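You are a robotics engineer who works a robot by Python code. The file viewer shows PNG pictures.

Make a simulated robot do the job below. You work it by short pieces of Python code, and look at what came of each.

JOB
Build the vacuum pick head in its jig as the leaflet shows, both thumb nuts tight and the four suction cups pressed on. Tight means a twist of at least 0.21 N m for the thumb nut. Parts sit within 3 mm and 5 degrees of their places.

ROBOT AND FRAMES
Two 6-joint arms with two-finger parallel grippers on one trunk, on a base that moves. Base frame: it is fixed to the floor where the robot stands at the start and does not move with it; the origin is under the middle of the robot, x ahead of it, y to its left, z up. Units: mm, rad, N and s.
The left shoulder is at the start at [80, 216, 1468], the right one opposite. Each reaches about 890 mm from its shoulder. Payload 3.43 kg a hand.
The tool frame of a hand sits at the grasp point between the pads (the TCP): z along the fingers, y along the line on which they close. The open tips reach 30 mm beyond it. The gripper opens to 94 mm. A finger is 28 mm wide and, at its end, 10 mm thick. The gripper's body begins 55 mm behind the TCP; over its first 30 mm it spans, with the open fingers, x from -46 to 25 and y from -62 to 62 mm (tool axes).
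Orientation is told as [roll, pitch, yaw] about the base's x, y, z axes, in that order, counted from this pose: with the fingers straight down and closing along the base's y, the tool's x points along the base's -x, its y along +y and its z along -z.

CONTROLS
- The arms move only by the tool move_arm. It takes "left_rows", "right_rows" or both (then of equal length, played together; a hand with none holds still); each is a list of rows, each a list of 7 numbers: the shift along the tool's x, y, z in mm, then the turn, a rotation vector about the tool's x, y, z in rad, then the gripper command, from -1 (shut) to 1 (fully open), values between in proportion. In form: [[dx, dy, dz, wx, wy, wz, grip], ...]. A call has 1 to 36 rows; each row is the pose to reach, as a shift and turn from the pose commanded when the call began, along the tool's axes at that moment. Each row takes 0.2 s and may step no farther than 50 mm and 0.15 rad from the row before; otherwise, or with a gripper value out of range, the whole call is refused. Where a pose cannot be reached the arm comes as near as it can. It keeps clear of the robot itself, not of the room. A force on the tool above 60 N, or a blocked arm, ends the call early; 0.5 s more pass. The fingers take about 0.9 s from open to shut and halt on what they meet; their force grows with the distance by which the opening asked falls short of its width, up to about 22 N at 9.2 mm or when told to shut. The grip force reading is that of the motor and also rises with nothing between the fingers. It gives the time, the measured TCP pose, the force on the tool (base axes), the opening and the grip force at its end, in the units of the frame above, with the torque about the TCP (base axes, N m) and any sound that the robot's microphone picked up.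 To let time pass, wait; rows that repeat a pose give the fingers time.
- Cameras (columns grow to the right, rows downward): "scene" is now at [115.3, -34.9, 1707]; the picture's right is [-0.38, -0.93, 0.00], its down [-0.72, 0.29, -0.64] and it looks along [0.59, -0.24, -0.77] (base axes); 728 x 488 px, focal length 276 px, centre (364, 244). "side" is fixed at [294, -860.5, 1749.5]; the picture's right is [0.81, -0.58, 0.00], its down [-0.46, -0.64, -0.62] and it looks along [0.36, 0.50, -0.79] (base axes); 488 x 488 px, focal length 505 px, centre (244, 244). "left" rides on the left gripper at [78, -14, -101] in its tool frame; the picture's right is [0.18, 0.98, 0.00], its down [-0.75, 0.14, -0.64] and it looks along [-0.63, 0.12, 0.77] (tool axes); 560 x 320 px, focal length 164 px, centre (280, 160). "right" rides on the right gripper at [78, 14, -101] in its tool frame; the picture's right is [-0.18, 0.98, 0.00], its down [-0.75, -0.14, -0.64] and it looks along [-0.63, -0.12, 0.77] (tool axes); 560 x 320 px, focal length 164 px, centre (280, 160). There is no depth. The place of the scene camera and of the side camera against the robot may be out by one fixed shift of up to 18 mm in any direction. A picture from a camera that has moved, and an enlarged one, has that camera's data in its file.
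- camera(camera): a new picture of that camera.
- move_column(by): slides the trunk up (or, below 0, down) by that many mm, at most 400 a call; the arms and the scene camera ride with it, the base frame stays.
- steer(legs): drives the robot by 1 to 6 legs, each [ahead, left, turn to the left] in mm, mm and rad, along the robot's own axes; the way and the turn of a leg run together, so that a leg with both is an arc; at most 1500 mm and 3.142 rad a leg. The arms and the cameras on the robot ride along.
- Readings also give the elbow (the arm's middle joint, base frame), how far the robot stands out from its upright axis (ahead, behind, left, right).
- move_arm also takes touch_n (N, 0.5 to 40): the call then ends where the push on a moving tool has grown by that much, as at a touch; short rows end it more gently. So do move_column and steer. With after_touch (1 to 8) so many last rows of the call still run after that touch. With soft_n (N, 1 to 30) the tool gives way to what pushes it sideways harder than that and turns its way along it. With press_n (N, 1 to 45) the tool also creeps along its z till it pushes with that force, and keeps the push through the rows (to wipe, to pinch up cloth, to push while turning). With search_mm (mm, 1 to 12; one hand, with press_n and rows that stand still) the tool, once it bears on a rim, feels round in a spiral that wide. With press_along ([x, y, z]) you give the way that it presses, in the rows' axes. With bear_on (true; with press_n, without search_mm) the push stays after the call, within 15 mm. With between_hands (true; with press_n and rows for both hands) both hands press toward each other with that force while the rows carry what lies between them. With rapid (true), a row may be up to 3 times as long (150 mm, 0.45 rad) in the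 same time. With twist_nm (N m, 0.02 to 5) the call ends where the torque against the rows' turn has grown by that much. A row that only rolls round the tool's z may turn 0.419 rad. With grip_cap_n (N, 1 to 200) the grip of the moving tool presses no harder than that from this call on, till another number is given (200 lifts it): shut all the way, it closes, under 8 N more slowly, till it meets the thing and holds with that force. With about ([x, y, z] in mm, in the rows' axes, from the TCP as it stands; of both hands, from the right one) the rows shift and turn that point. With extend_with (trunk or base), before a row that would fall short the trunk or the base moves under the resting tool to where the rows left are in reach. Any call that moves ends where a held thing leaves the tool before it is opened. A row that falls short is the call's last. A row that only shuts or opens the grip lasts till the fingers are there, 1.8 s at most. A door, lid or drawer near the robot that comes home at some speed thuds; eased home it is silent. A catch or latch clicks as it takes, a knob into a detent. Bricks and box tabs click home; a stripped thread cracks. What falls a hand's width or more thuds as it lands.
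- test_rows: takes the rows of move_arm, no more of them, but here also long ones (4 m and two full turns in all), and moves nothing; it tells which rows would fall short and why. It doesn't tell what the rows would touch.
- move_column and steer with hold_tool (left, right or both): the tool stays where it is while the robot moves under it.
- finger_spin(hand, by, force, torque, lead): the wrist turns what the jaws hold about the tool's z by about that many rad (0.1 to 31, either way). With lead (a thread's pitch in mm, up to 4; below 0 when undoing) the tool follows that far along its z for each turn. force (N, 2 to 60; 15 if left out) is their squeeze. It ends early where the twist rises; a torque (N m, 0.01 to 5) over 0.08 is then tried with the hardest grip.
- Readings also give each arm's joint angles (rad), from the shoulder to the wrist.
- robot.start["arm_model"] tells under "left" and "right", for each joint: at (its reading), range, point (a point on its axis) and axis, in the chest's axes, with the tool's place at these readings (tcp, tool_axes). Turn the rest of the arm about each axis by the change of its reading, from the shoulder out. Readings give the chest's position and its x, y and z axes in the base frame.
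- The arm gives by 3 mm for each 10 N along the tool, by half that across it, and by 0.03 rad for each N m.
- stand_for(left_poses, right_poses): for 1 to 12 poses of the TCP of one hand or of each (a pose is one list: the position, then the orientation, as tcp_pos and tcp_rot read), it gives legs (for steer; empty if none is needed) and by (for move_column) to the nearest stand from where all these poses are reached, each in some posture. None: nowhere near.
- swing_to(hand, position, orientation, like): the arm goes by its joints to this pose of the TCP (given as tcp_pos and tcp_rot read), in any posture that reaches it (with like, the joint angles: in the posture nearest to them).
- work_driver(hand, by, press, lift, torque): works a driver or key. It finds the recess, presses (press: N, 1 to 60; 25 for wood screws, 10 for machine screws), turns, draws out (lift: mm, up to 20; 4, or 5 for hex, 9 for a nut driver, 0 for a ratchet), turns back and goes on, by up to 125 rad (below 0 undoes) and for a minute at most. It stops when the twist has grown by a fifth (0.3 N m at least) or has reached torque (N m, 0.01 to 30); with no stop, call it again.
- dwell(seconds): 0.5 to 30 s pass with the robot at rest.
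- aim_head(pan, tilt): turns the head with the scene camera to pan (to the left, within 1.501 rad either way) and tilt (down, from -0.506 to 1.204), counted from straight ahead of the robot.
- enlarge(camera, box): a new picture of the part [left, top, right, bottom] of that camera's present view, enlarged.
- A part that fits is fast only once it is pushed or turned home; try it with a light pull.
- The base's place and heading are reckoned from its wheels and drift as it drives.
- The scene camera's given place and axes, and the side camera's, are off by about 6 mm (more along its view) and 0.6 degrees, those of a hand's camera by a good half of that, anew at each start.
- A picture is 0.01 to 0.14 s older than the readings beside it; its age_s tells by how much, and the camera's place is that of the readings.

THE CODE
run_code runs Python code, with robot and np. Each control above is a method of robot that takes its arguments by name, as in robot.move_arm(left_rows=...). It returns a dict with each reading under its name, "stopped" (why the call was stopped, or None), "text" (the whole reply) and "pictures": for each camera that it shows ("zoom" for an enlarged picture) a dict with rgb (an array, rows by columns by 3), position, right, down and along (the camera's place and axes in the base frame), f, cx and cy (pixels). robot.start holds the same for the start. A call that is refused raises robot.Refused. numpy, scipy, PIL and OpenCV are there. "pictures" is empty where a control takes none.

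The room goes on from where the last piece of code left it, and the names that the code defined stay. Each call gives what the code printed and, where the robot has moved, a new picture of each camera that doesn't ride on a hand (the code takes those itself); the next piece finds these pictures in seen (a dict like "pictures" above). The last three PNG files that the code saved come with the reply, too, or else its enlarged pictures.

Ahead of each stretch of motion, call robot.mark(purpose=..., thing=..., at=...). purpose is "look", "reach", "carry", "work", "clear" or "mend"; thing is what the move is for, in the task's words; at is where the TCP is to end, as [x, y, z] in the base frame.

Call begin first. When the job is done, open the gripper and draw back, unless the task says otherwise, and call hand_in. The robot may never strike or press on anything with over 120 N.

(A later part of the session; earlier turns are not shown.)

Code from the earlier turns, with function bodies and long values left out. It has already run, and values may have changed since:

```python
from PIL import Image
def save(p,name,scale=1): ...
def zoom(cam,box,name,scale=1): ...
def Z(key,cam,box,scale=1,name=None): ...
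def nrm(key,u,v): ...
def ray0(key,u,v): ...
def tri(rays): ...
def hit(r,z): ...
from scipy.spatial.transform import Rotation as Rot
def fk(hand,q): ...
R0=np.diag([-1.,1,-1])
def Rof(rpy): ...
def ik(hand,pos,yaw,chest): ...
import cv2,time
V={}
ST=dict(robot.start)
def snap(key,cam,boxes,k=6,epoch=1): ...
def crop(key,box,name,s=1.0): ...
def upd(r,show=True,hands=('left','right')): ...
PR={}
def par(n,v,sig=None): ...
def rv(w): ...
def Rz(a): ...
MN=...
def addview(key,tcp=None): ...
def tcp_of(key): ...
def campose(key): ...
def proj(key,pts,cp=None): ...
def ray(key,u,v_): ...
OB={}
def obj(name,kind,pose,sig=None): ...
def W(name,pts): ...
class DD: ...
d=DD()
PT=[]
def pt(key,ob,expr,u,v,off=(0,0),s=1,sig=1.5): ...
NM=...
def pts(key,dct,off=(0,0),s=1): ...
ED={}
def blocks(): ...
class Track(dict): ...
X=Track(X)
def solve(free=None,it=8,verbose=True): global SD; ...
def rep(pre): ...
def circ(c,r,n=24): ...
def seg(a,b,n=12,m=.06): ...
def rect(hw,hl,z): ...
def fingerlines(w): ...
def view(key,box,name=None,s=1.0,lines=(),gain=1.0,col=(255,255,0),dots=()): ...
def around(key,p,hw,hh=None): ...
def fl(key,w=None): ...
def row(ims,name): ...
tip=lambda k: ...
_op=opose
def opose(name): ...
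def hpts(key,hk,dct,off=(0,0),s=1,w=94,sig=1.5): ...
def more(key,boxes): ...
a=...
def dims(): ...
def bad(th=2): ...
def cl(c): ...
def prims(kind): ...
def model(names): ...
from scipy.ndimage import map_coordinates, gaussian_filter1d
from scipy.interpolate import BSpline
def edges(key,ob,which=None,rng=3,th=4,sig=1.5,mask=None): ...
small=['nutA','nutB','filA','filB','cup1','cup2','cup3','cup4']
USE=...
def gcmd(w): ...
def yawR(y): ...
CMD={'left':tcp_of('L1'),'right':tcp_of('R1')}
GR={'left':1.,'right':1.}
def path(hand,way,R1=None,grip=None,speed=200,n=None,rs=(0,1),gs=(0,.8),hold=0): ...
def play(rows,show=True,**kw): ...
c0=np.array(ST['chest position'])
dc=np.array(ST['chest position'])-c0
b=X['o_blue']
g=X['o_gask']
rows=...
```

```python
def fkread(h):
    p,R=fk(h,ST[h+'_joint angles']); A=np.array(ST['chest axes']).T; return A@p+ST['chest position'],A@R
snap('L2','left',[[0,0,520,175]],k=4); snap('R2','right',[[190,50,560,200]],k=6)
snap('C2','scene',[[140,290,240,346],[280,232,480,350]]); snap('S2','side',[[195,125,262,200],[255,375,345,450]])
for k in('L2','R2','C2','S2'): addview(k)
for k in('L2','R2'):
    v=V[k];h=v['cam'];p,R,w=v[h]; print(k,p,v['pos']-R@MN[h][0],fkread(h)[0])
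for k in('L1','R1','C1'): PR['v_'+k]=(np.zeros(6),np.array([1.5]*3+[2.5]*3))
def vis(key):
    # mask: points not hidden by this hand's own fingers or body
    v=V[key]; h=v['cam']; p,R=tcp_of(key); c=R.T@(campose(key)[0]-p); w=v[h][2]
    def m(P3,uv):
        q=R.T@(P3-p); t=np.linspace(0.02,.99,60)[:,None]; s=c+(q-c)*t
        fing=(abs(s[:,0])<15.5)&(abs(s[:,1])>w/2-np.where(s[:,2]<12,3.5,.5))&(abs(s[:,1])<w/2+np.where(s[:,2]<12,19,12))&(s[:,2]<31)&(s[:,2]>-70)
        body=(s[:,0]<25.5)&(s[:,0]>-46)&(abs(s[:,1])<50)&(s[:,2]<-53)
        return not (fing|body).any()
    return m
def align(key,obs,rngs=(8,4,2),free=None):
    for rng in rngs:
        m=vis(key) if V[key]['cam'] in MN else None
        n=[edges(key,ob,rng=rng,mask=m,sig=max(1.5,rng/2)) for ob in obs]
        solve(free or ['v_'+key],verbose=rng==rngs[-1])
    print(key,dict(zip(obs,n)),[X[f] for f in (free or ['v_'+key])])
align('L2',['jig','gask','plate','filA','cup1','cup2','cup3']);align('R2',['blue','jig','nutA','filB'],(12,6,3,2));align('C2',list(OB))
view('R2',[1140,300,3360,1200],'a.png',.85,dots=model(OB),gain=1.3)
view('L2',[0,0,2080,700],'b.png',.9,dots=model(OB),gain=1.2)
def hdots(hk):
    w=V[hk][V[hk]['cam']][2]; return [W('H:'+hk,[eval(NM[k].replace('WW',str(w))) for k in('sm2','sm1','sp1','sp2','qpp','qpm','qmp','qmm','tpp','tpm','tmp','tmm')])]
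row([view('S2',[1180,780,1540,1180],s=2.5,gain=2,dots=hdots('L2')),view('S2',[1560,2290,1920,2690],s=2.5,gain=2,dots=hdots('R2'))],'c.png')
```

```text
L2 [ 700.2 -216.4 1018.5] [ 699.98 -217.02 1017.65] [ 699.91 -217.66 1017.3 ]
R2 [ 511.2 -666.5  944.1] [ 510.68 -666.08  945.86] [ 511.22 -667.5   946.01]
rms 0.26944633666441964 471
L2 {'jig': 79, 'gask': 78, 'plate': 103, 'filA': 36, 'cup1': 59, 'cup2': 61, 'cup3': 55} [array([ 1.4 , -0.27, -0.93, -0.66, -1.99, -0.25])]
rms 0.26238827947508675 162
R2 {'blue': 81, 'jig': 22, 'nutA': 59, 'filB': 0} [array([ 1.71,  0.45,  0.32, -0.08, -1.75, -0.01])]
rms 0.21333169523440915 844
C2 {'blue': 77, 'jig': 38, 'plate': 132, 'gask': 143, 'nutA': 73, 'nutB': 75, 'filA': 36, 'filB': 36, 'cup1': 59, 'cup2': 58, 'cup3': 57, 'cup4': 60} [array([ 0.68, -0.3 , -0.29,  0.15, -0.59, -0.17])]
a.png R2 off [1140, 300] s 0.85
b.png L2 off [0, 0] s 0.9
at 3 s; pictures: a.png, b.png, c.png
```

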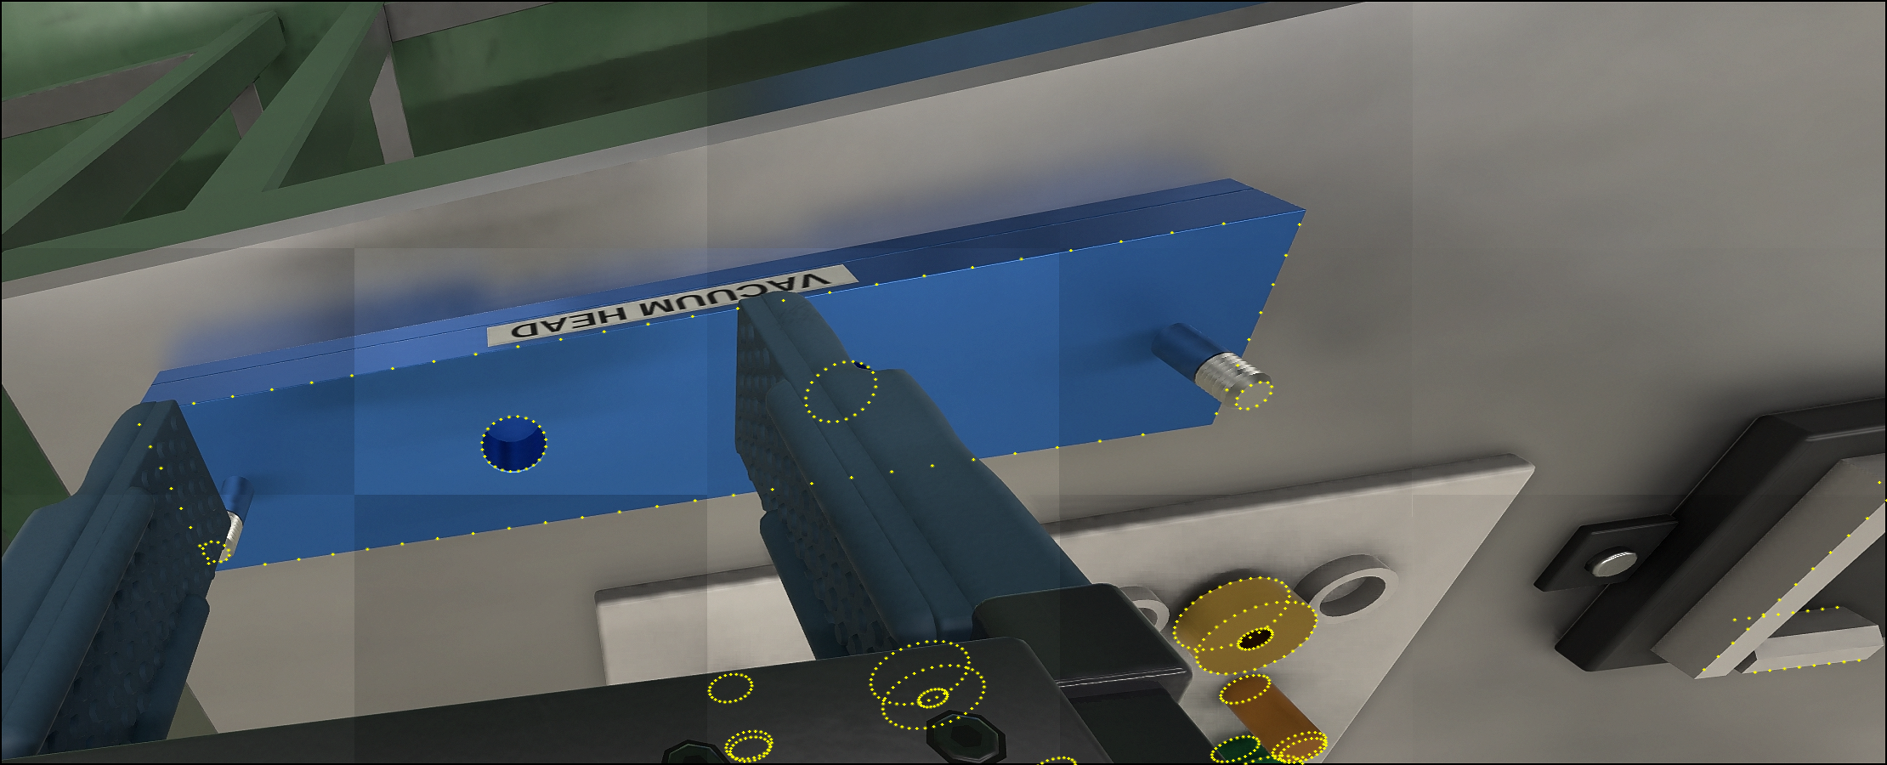

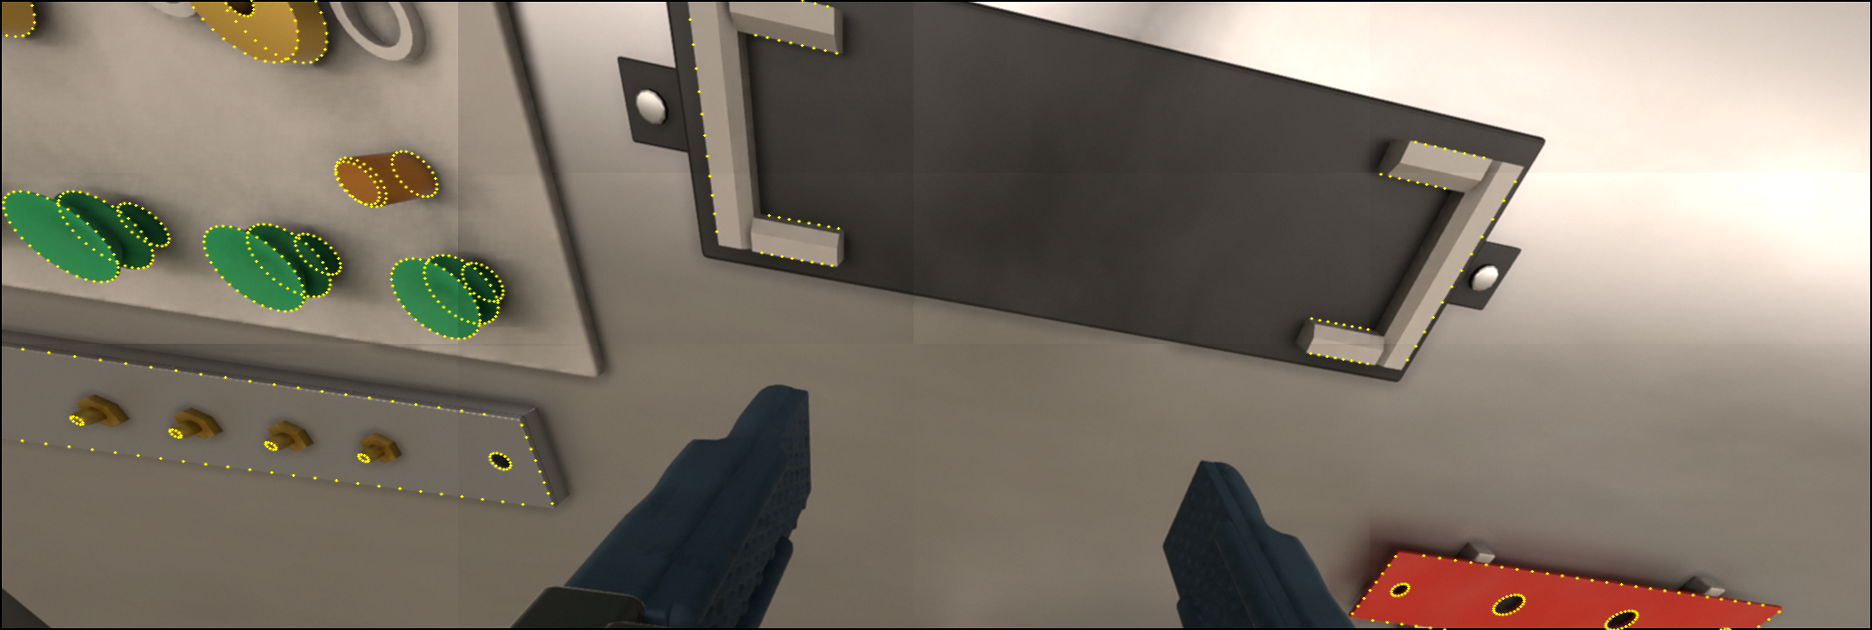

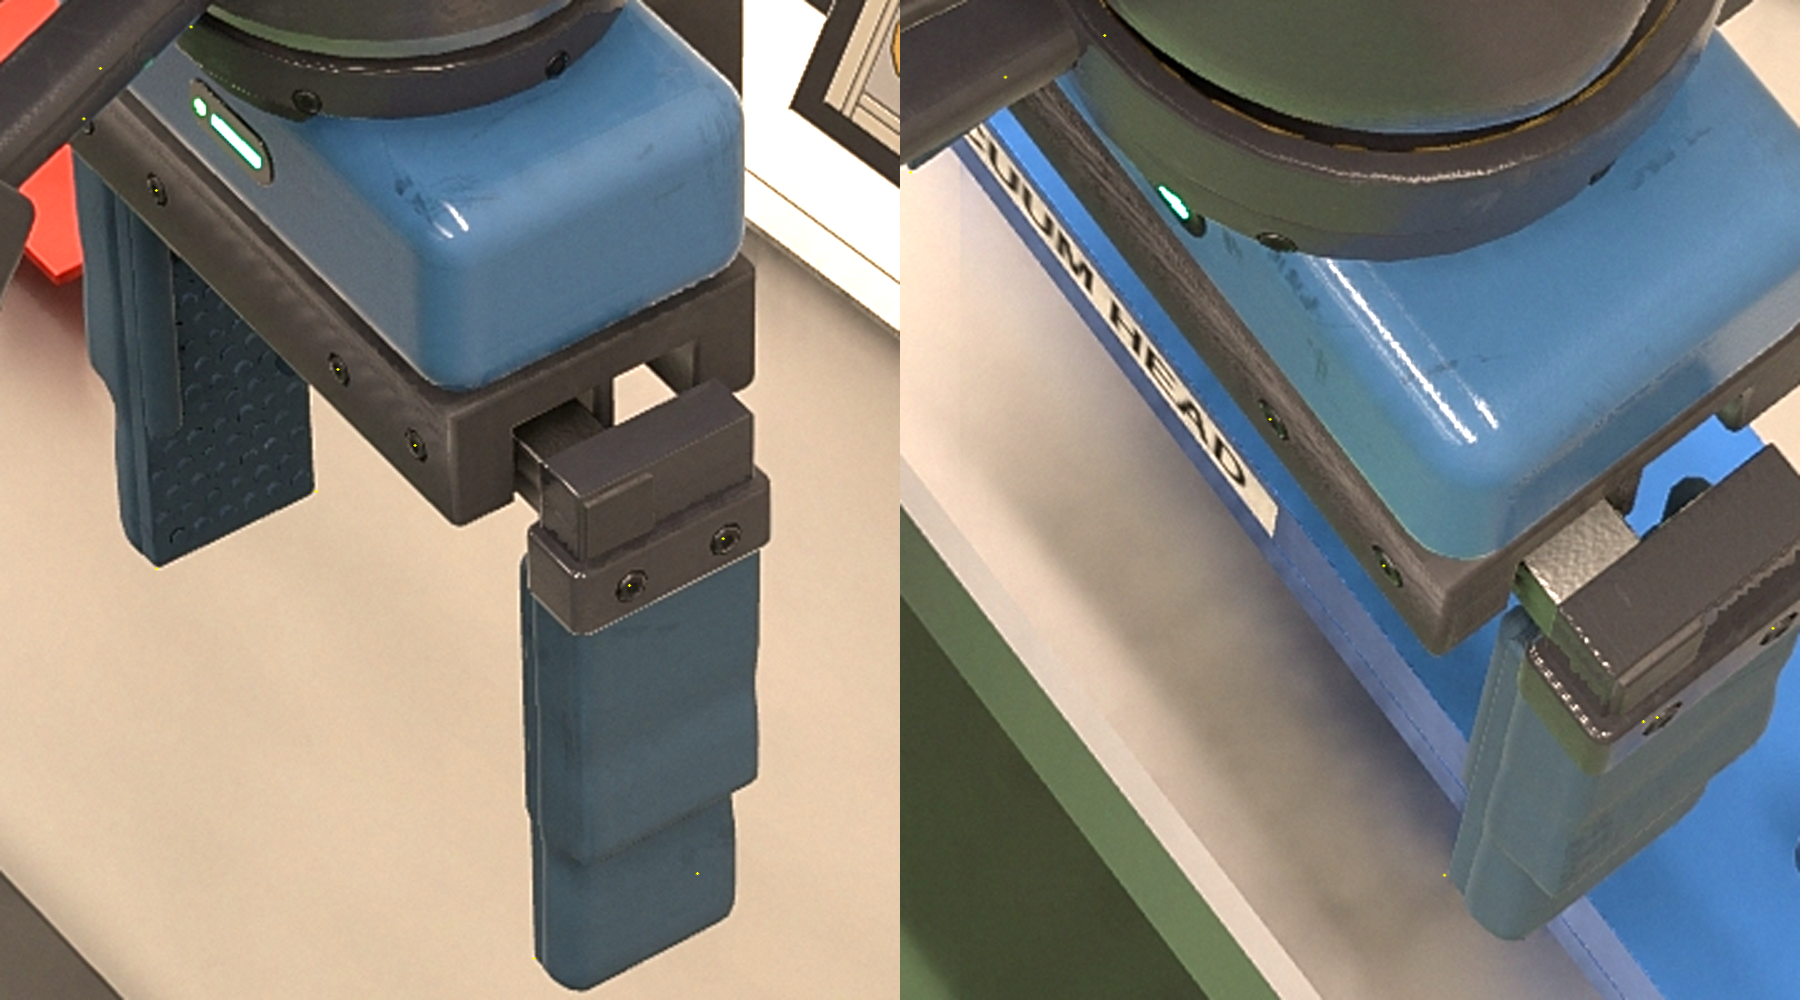

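```python
hpts('S2','L2',dict(sp1=(156.5,190),sm1=(339,369),sm2=(417,444),qpm=(631,586),qmm=(726,539)),(1180,780),2.5)
hpts('S2','R2',dict(sm1=(1272-900,420),sm2=(1388-900,565),qpm=(1661-900,717),qmm=(1777-900,628)),(1560,2290),2.5)
solve(it=10); rep(('o_','v_'))
CMD={'left':tcp_of('L2'),'right':tcp_of('R2')}
for h in CMD: print(h,CMD[h][0],Rot.from_matrix(CMD[h][1]@R0).as_euler('xyz')*1000)
b=X['o_blue'];g=X['o_gask']; TZ=b[2]-d.bh; print('table',TZ)
rows={'right':path('right',[[b[0],b[1],948],[b[0],b[1],930],[b[0],b[1],TZ+35]],yawR(-np.pi/2+b[3]/1000),gcmd(68),n=24,rs=(0,.7),gs=(0.2,.7)),
      'left':path('left',[[770,-170,1000],[g[0],g[1]-60,985],[g[0],g[1],945]],yawR(-np.pi/2+g[3]/1000),gcmd(68),n=24)}
t=robot.test_rows(left_rows=rows['left'],right_rows=rows['right'])['text'];print(t)
if 'short' not in t:
    robot.mark(purpose='reach',thing='blue base of the vacuum pick head',at=[b[0],b[1],TZ+35])
    play(rows)
    snap('R3','right',[[190,0,400,190]],k=6); addview('R3',CMD['right']); align('R3',['blue'],(12,6,3,2))
    view('R3',[1140,0,2400,1140],'a.png',1,dots=model(OB),gain=1.3)
    def rel(key,ob):
        p,R=tcp_of(key); q,Q=opose(ob); return R.T@(q-p),R.T@Q
    print(tcp_of('R3')[0],rel('R3','blue')[0],rel('R3','blue')[1]*1000)
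```

```text
rms 0.26181868118175206 5795
v_C0 [-0.05 -0.06  0.13  0.03 -0.03  0.32] [0.66 0.67 0.61 1.26 1.31 1.39]
v_L0 [ 0.29 -0.05  0.25  0.56  0.47  0.69] [0.43 0.44 0.37 0.86 0.99 1.01]
v_R0 [-0.26  0.06  0.   -0.02 -0.08 -0.1 ] [0.44 0.44 0.49 1.29 1.3  1.3 ]
v_C1 [-0.39  0.34 -0.26  0.11  0.06 -0.08] [0.87 0.81 0.71 1.29 1.41 1.31]
v_L1 [-1.51  0.04  0.85 -0.42  1.64  0.48] [0.42 0.43 0.34 0.81 1.04 0.94]
v_R1 [-1.67 -0.17 -0.45 -0.11  0.6   0.21] [0.42 0.43 0.36 0.86 1.27 1.05]
o_blue [ 545.02 -621.42  871.39   -0.89] [0.45 0.4  0.63 1.01]
o_jig [ 651.65 -188.33  861.93   18.41] [0.52 0.44 0.64 0.99]
o_plate [ 811.9  -552.25  863.28   25.18] [0.53 0.42 0.65 1.1 ]
o_gask [800.3  141.62 864.57  18.31] [0.79 0.78 0.71 1.13]
o_nutA [ 648.72 -458.94  872.67] [0.45 0.35 0.62]
o_nutB [ 658.83 -545.63  872.55] [0.46 0.37 0.64]
o_filA [ 690.75 -437.24  883.63] [0.46 0.36 0.62]
o_filB [ 659.45 -603.5   883.46] [0.48 0.4  0.65]
o_cup1 [ 726.01 -426.96  883.44] [0.47 0.37 0.62]
o_cup2 [ 727.11 -486.96  883.4 ] [0.47 0.37 0.63]
o_cup3 [ 728.21 -546.95  883.39] [0.48 0.39 0.63]
o_cup4 [ 729.31 -606.94  883.34] [0.5  0.42 0.64]
v_L2 [ 0.08 -0.15 -0.53 -0.56 -0.64 -0.15] [0.4  0.41 0.33 0.8  0.95 0.93]
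v_R2 [ 0.28  0.18  0.25  0.27 -0.46  0.2 ] [0.41 0.41 0.35 0.84 1.07 1.  ]
v_C2 [ 0.11 -0.06 -0.11  0.12 -0.12 -0.2 ] [0.65 0.65 0.6  1.26 1.33 1.29]
left [ 700.24 -216.84 1017.61] [ 0.26 -0.03  0.34]
right [ 511.27 -666.04  945.26] [ 0.43  0.49 -0.7 ]
table 849.9054881479524
every row is in reach
t 8.9 stopped: None chest [171.3, -169.0, 1413.5]
  right [546.6, -622.2, 884.4] [0.001, 0.003, -1.572] F [1.2, -0.5, -0.1] T [0.0, 0.01, -0.02] w 66.8 0.1 q [0.682, 0.066, 0.0, 1.73, 0.002, -1.798, 0.89]
  left [801.7, 140.9, 944.7] [-0.005, 0.001, -1.548] F [-0.5, -0.7, -0.6] T [0.01, -0.05, -0.03] w 68.1 0.1 q [0.168, 0.613, 0.0, 1.112, -0.002, -1.73, -1.716]
  | left joints allow a turn about the tool's z of: [1.222, -4.712]
  | right joints allow a turn about the tool's z of: [2.094, -3.84]
  cmd right [ 545.02 -621.42  884.91] [    0.       0.   -1571.69]
  cmd left [800.3  141.62 945.  ] [    0.       0.   -1552.48]
rms 0.408417168049035 68
R3 {'blue': 68} [array([-0.33, -0.23, -0.82,  0.23,  0.11, -1.32])]
a.png R3 off [1140, 0] s 1
[ 545.31 -621.85  883.67] [ 0.4  -0.29 12.28] [[    2.3    999.99     2.28]
 [ 1000.      -2.3     -0.3 ]
 [   -0.29     2.28 -1000.  ]]
at 9 s; pictures: scene, side, a.png
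```

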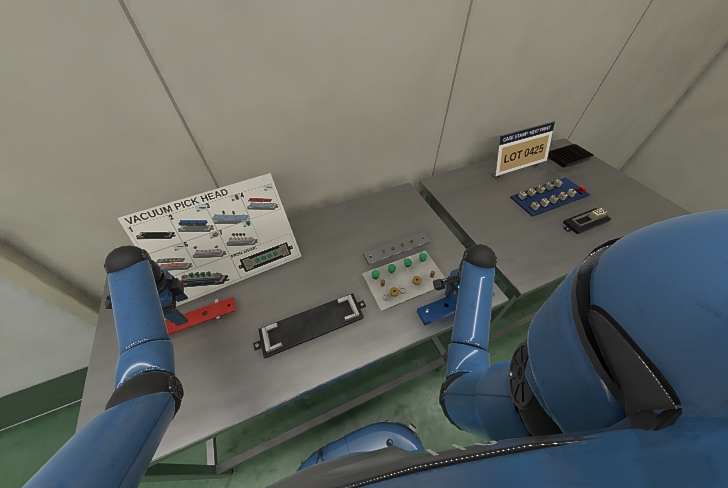

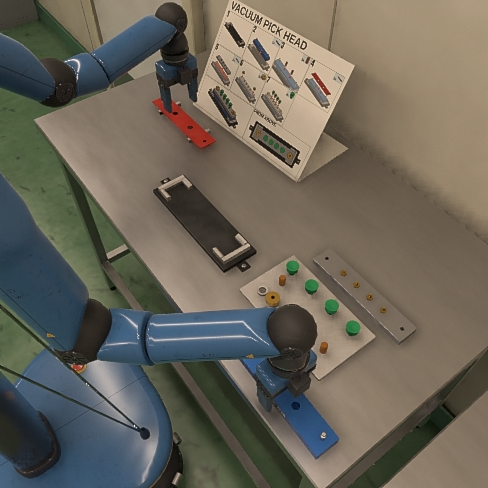

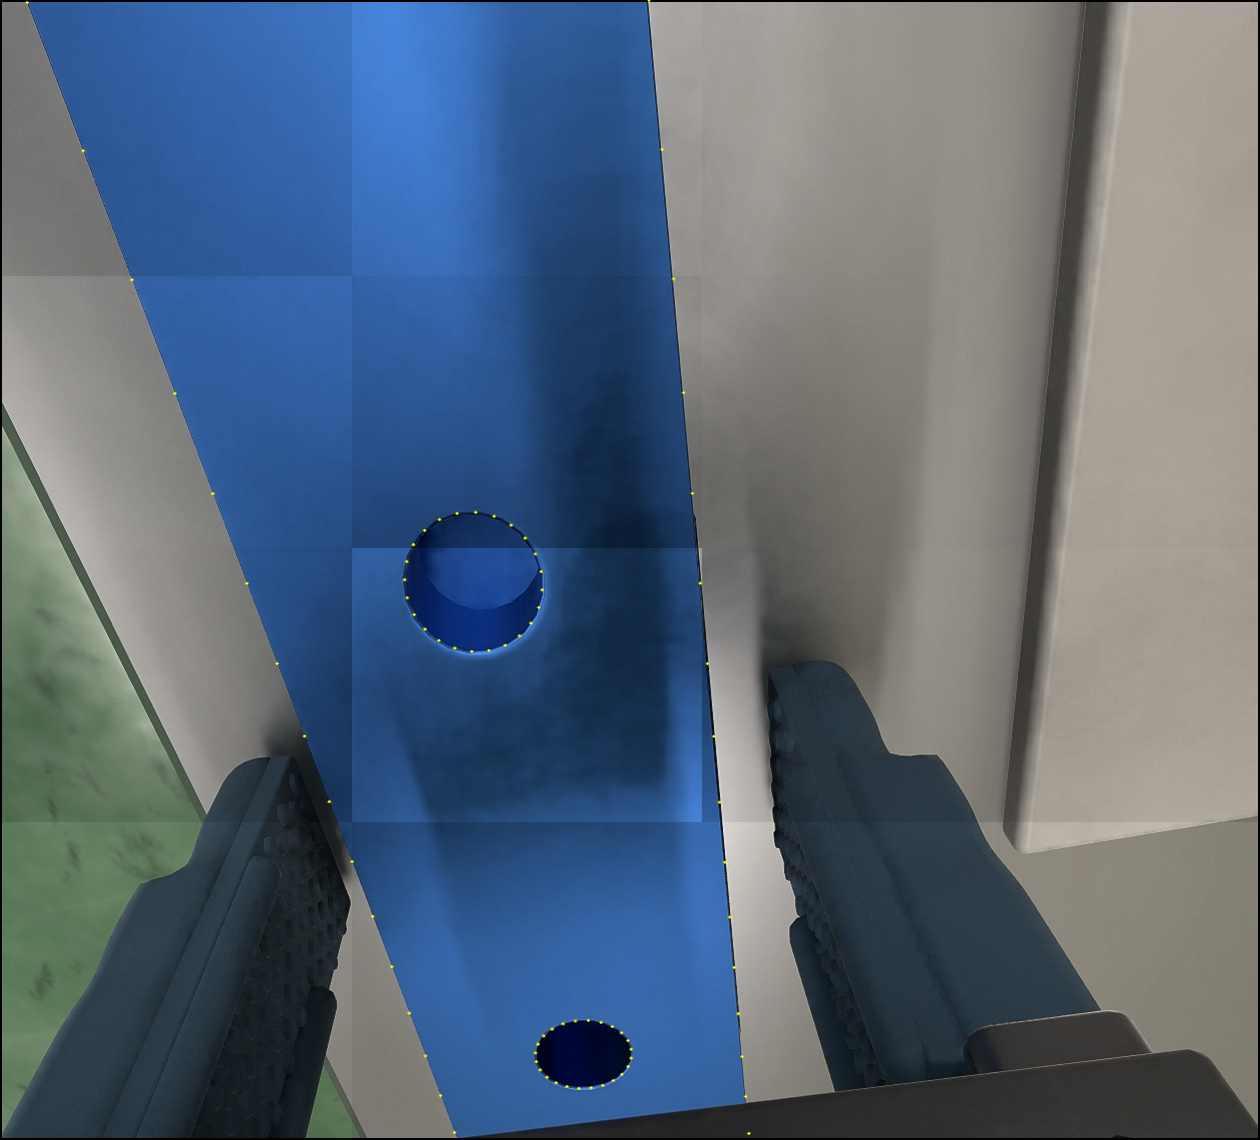

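```python
snap('L3','left',[[170,0,400,185]],k=4); addview('L3',CMD['left']); align('L3',['gask'],(12,6,3,2))
snap('C3','scene',[[250,285,370,365],[160,285,240,340],[355,232,470,312]]); addview('C3'); align('C3',['jig','plate']+small)
solve(it=6); rep(('m_r','m_l','o_j','o_g','o_b'))
def grip(hand,g,**kw): return play({hand:[[0,0,0,0,0,0,g]]},**kw)
def eul(R): return Rot.from_matrix(R@R0).as_euler('xyz')*1000
robot.mark(purpose='reach',thing='blue base of the vacuum pick head',at=list(CMD['right'][0]))
r=grip('right',-1)
j=X['o_jig']
if 44<r['right_grip_width']<52:
    rows=path('right',[[545,-621,935],[560,-480,935],[j[0],j[1]-40,935],[j[0],j[1],917]],yawR(-np.pi/2+j[3]/1000),speed=220)
    t=robot.test_rows(right_rows=rows)['text'];print(t,len(rows))
    if 'short' not in t:
        robot.mark(purpose='carry',thing='blue base into the jig',at=[j[0],j[1],896])
        play({'right':rows})
```

```text
rms 0.24625723053722187 107
L3 {'gask': 107} [array([-0.97,  0.5 ,  0.61, -0.35,  0.52,  1.23])]
rms 0.22747795965412965 656
C3 {'jig': 73, 'plate': 134, 'nutA': 73, 'nutB': 74, 'filA': 36, 'filB': 35, 'cup1': 56, 'cup2': 58, 'cup3': 57, 'cup4': 60} [array([ 0.14, -0.04,  0.09,  0.18,  0.01, -0.36])]
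rms 0.2595573274113398 6626
m_left [-1.7   1.25 -0.16 -2.07  3.66 -0.44] [0.25 0.12 0.49 1.17 0.86 0.86]
m_right [-2.94  0.26  1.8   0.33 -8.15  1.37] [0.24 0.1  0.5  1.21 0.91 0.81]
o_blue [ 545.19 -621.42  871.43   -1.43] [0.32 0.32 0.53 0.72]
o_jig [ 652.08 -188.6   861.86   17.74] [0.3  0.3  0.54 0.7 ]
o_gask [800.94 141.19 864.33  17.54] [0.43 0.44 0.58 0.84]
t 10.9 stopped: None chest [171.6, -169.6, 1413.4]
  right [547.6, -621.7, 883.5] [-0.001, 0.003, -1.572] F [-0.6, 0.1, -0.7] T [0.03, -0.07, 0.01] w 49.9 22.4 q [0.681, 0.07, 0.0, 1.726, 0.002, -1.798, 0.892]
  | left_mean force: [0.2, -0.09, -0.06]
  | right_mean force: [-0.7, -0.08, -0.17]
  | right joints allow a turn about the tool's z of: [2.094, -3.84]
  cmd right [ 545.02 -621.42  884.91] [    0.       0.   -1571.69]
every row is in reach 17
t 12.6 stopped: stopped in row 8 (right hand): the held thing left the tool; the commanded pose is now the measured one chest [171.7, -167.9, 1413.4]
  right [567.8, -474.1, 935.4] [0.002, -0.004, -1.567] F [0.2, 0.2, 0.2] T [-0.01, 0.0, 0.01] w 1.0 0.0 q [0.279, -0.04, 0.0, 2.019, -0.002, -1.976, 1.286]
  | right joints allow a turn about the tool's z of: [1.571, -4.189]
  | stopped in row 8 (right hand): the held thing left the tool; the commanded pose is now the measured one
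  cmd right [ 652.08 -188.6   917.  ] [    0.       0.   -1553.06]
at 13 s; pictures: scene, side, 179_zoom.png, 180_zoom.png, 181_zoom.png
```

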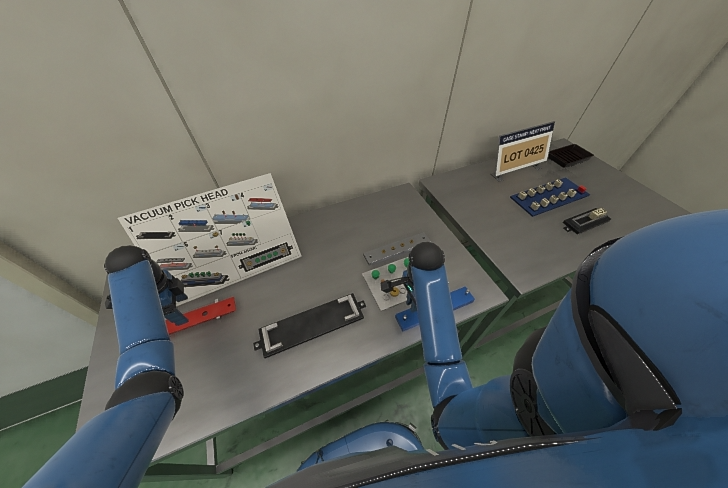

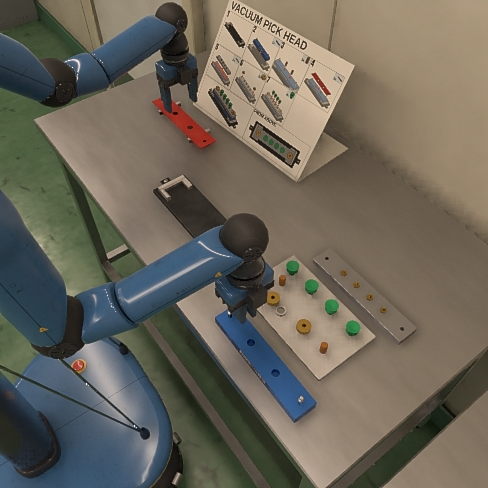

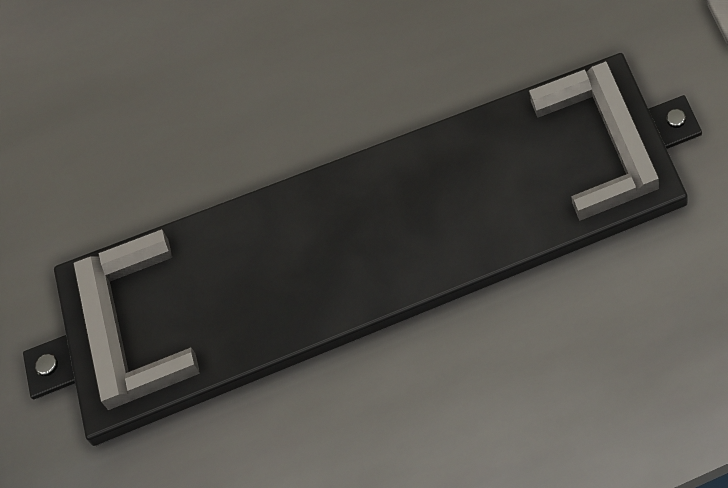

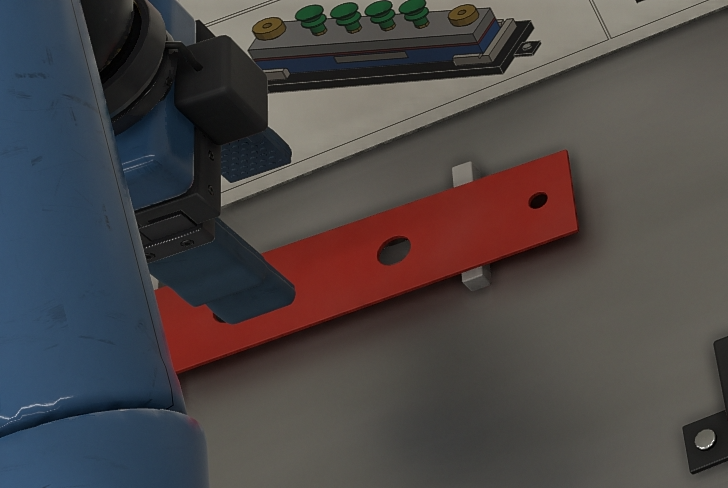

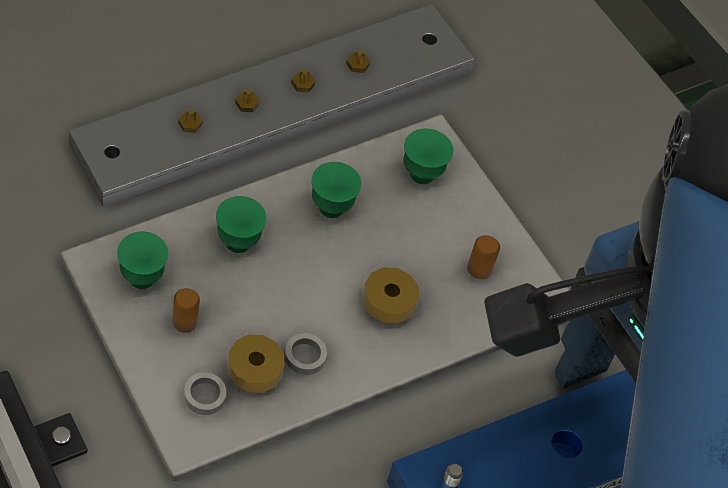

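```python
def resync(h):
    p=np.array(ST[h+'_tcp_pos']);R=Rof(ST[h+'_tcp_rot']); p2,R2=fkread(h)
    CMD[h]=((p+p2)/2,Rot.from_matrix([R,R2]).mean().as_matrix())
def play(rows,show=True,**kw):
    r=robot.move_arm(**{h+'_rows':v for h,v in rows.items()},**kw); upd(r,show,tuple(rows))
    for h,v in rows.items():
        p0,Rc=CMD[h]; e=np.array(v[-1]); CMD[h]=(p0+Rc@e[:3],Rc@rv(e[3:6])); GR[h]=e[6]
        if r['stopped'] or 'press_n' in kw or 'soft_n' in kw: resync(h)
        if show: print('  cmd',h,CMD[h][0],eul(CMD[h][1]))
    return r
resync('right')
snap('S4','side',[[205,250,385,430]]); snap('R4','right',[[150,0,480,190]],k=4); addview('R4'); snap('C4','scene',[[365,255,485,335]]); addview('C4')
view('S4',[1230,1500,2310,2580],'a.png',1.2,dots=model(small),gain=1.3)
view('R4',[600,0,1920,760],'b.png',1.2,dots=model(small),gain=1.3)
view('C4',[2190,1530,2910,2010],'c.png',2,dots=model(small),gain=1.3)
```

```text
a.png S4 off [1230, 1500] s 1.2
b.png R4 off [600, 0] s 1.2
c.png C4 off [2190, 1530] s 2
at 13 s; pictures: a.png, b.png, c.png
```

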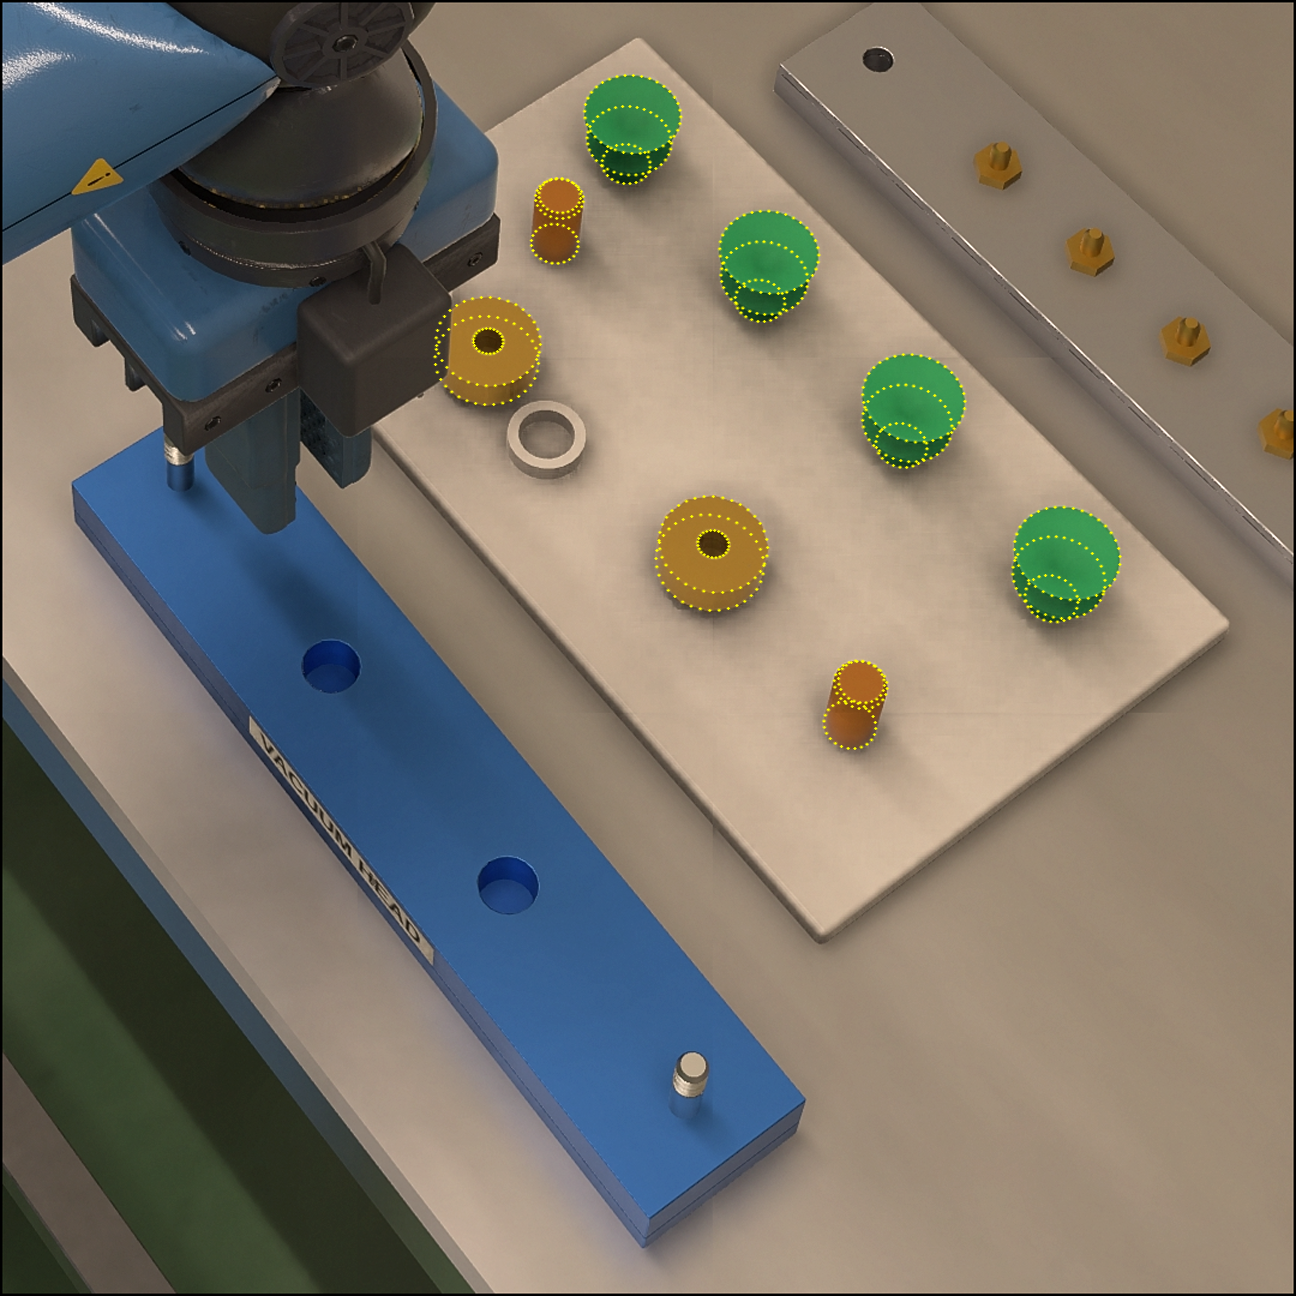

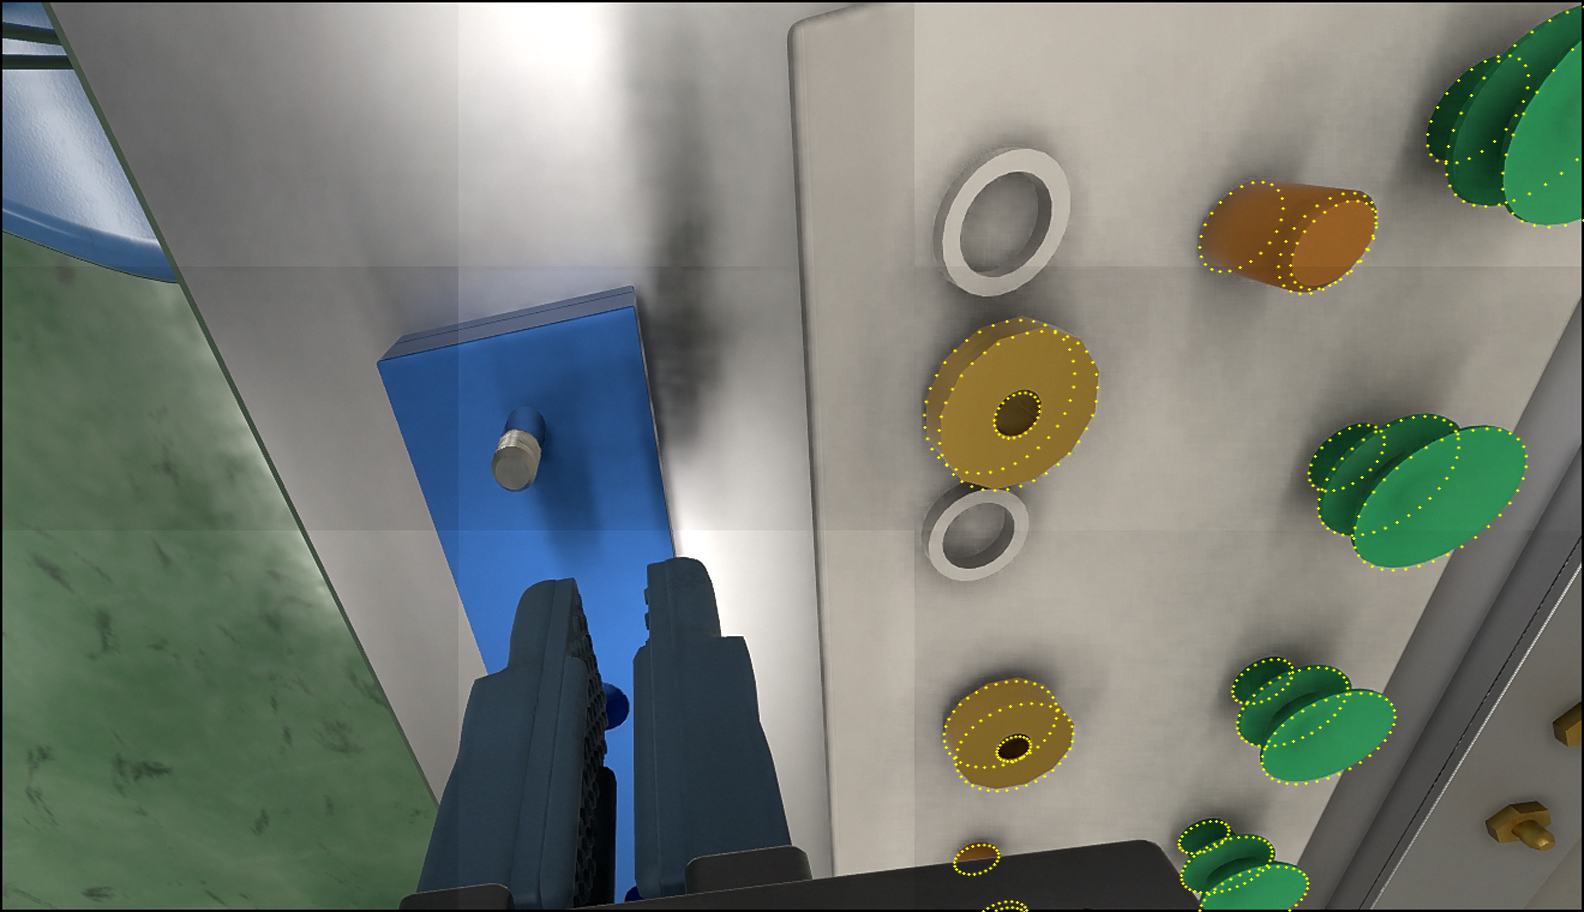

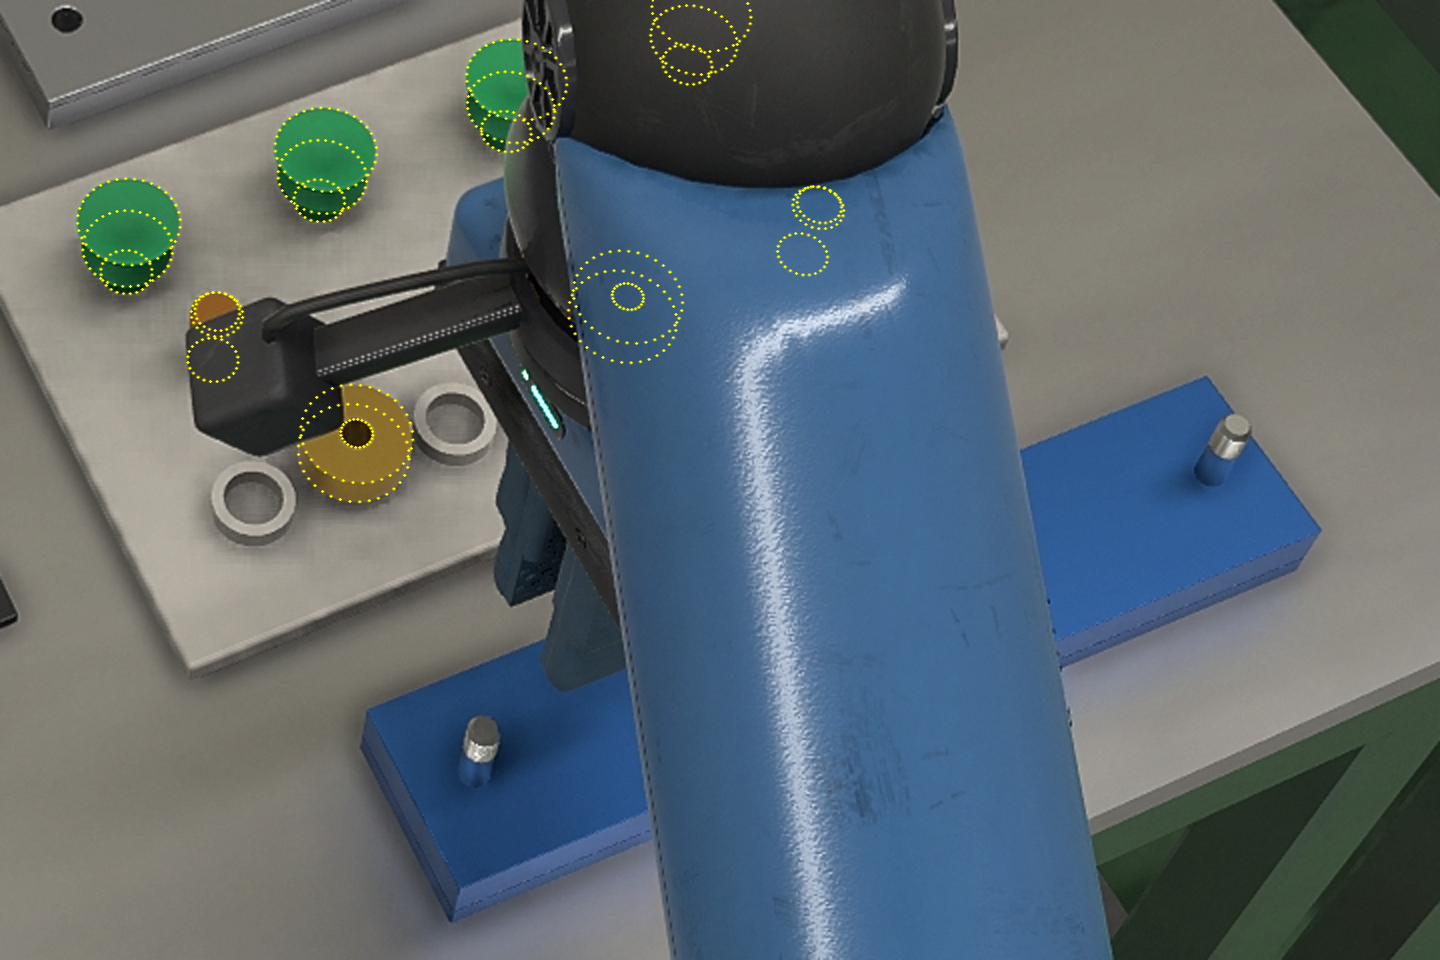

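```python
def guess(name,kind,key,uvA,uvB,zpt,z,off,s):
    a=hit(ray(key,uvA[0]/s+off[0],uvA[1]/s+off[1]),zpt); b=hit(ray(key,uvB[0]/s+off[0],uvB[1]/s+off[1]),zpt)
    obj(name,kind,[*((a+b)/2)[:2],z,-1000*np.arctan2((a-b)[0],(a-b)[1])]); print(name,X['o_'+name],np.linalg.norm(a-b))
guess('blue2','blue','C4',(482,728),(1237,426),871.4+d.sh,871.4,(2190,1530),2)
align('S4',['blue2'],free=['o_blue2']); align('R4',['blue2','nutA','nutB','filA','cup2','cup3']); 
solve(it=6); rep(('o_b','m_r'))
r=robot.camera(camera='right'); print(r['text']); save(r['pictures']['right'],'a.png',2)
row([view('R3',[1300,600,2200,1140],s=1,lines=fl('R3'),gain=2),view('R4',[900,420,1350,760],s=1.6,lines=fl('R4'),gain=2)],'b.png')
print(robot.test_rows(right_rows=[[0,0,0,0,0,0,-1]]))
```

```text
blue2 [ 554.05 -551.64  871.4     1.08] 216.24500079074141
rms 0.2529529349272198 116
S4 {'blue2': 116} [array([ 553.74, -552.25,  871.47,    3.69])]
rms 0.37760299788632 316
R4 {'blue2': 27, 'nutA': 74, 'nutB': 66, 'filA': 32, 'cup2': 59, 'cup3': 58} [array([-0.41, -0.13,  0.73, -1.38, -0.17,  0.4 ])]
rms 0.26456022743872304 7058
m_right [-2.88  0.25  1.89 -0.38 -7.96  1.46] [0.23 0.1  0.48 1.03 0.84 0.76]
o_blue [ 545.28 -621.4   871.23   -1.41] [0.28 0.3  0.52 0.71]
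o_blue2 [ 553.89 -552.21  871.19    3.22] [0.27 0.28 0.56 0.99]
taken
{'stopped': None, 'text': 'every row is in reach', 'every row is in reach': '', 'pictures': {}}
at 13 s; pictures: scene, side, a.png, b.png
```

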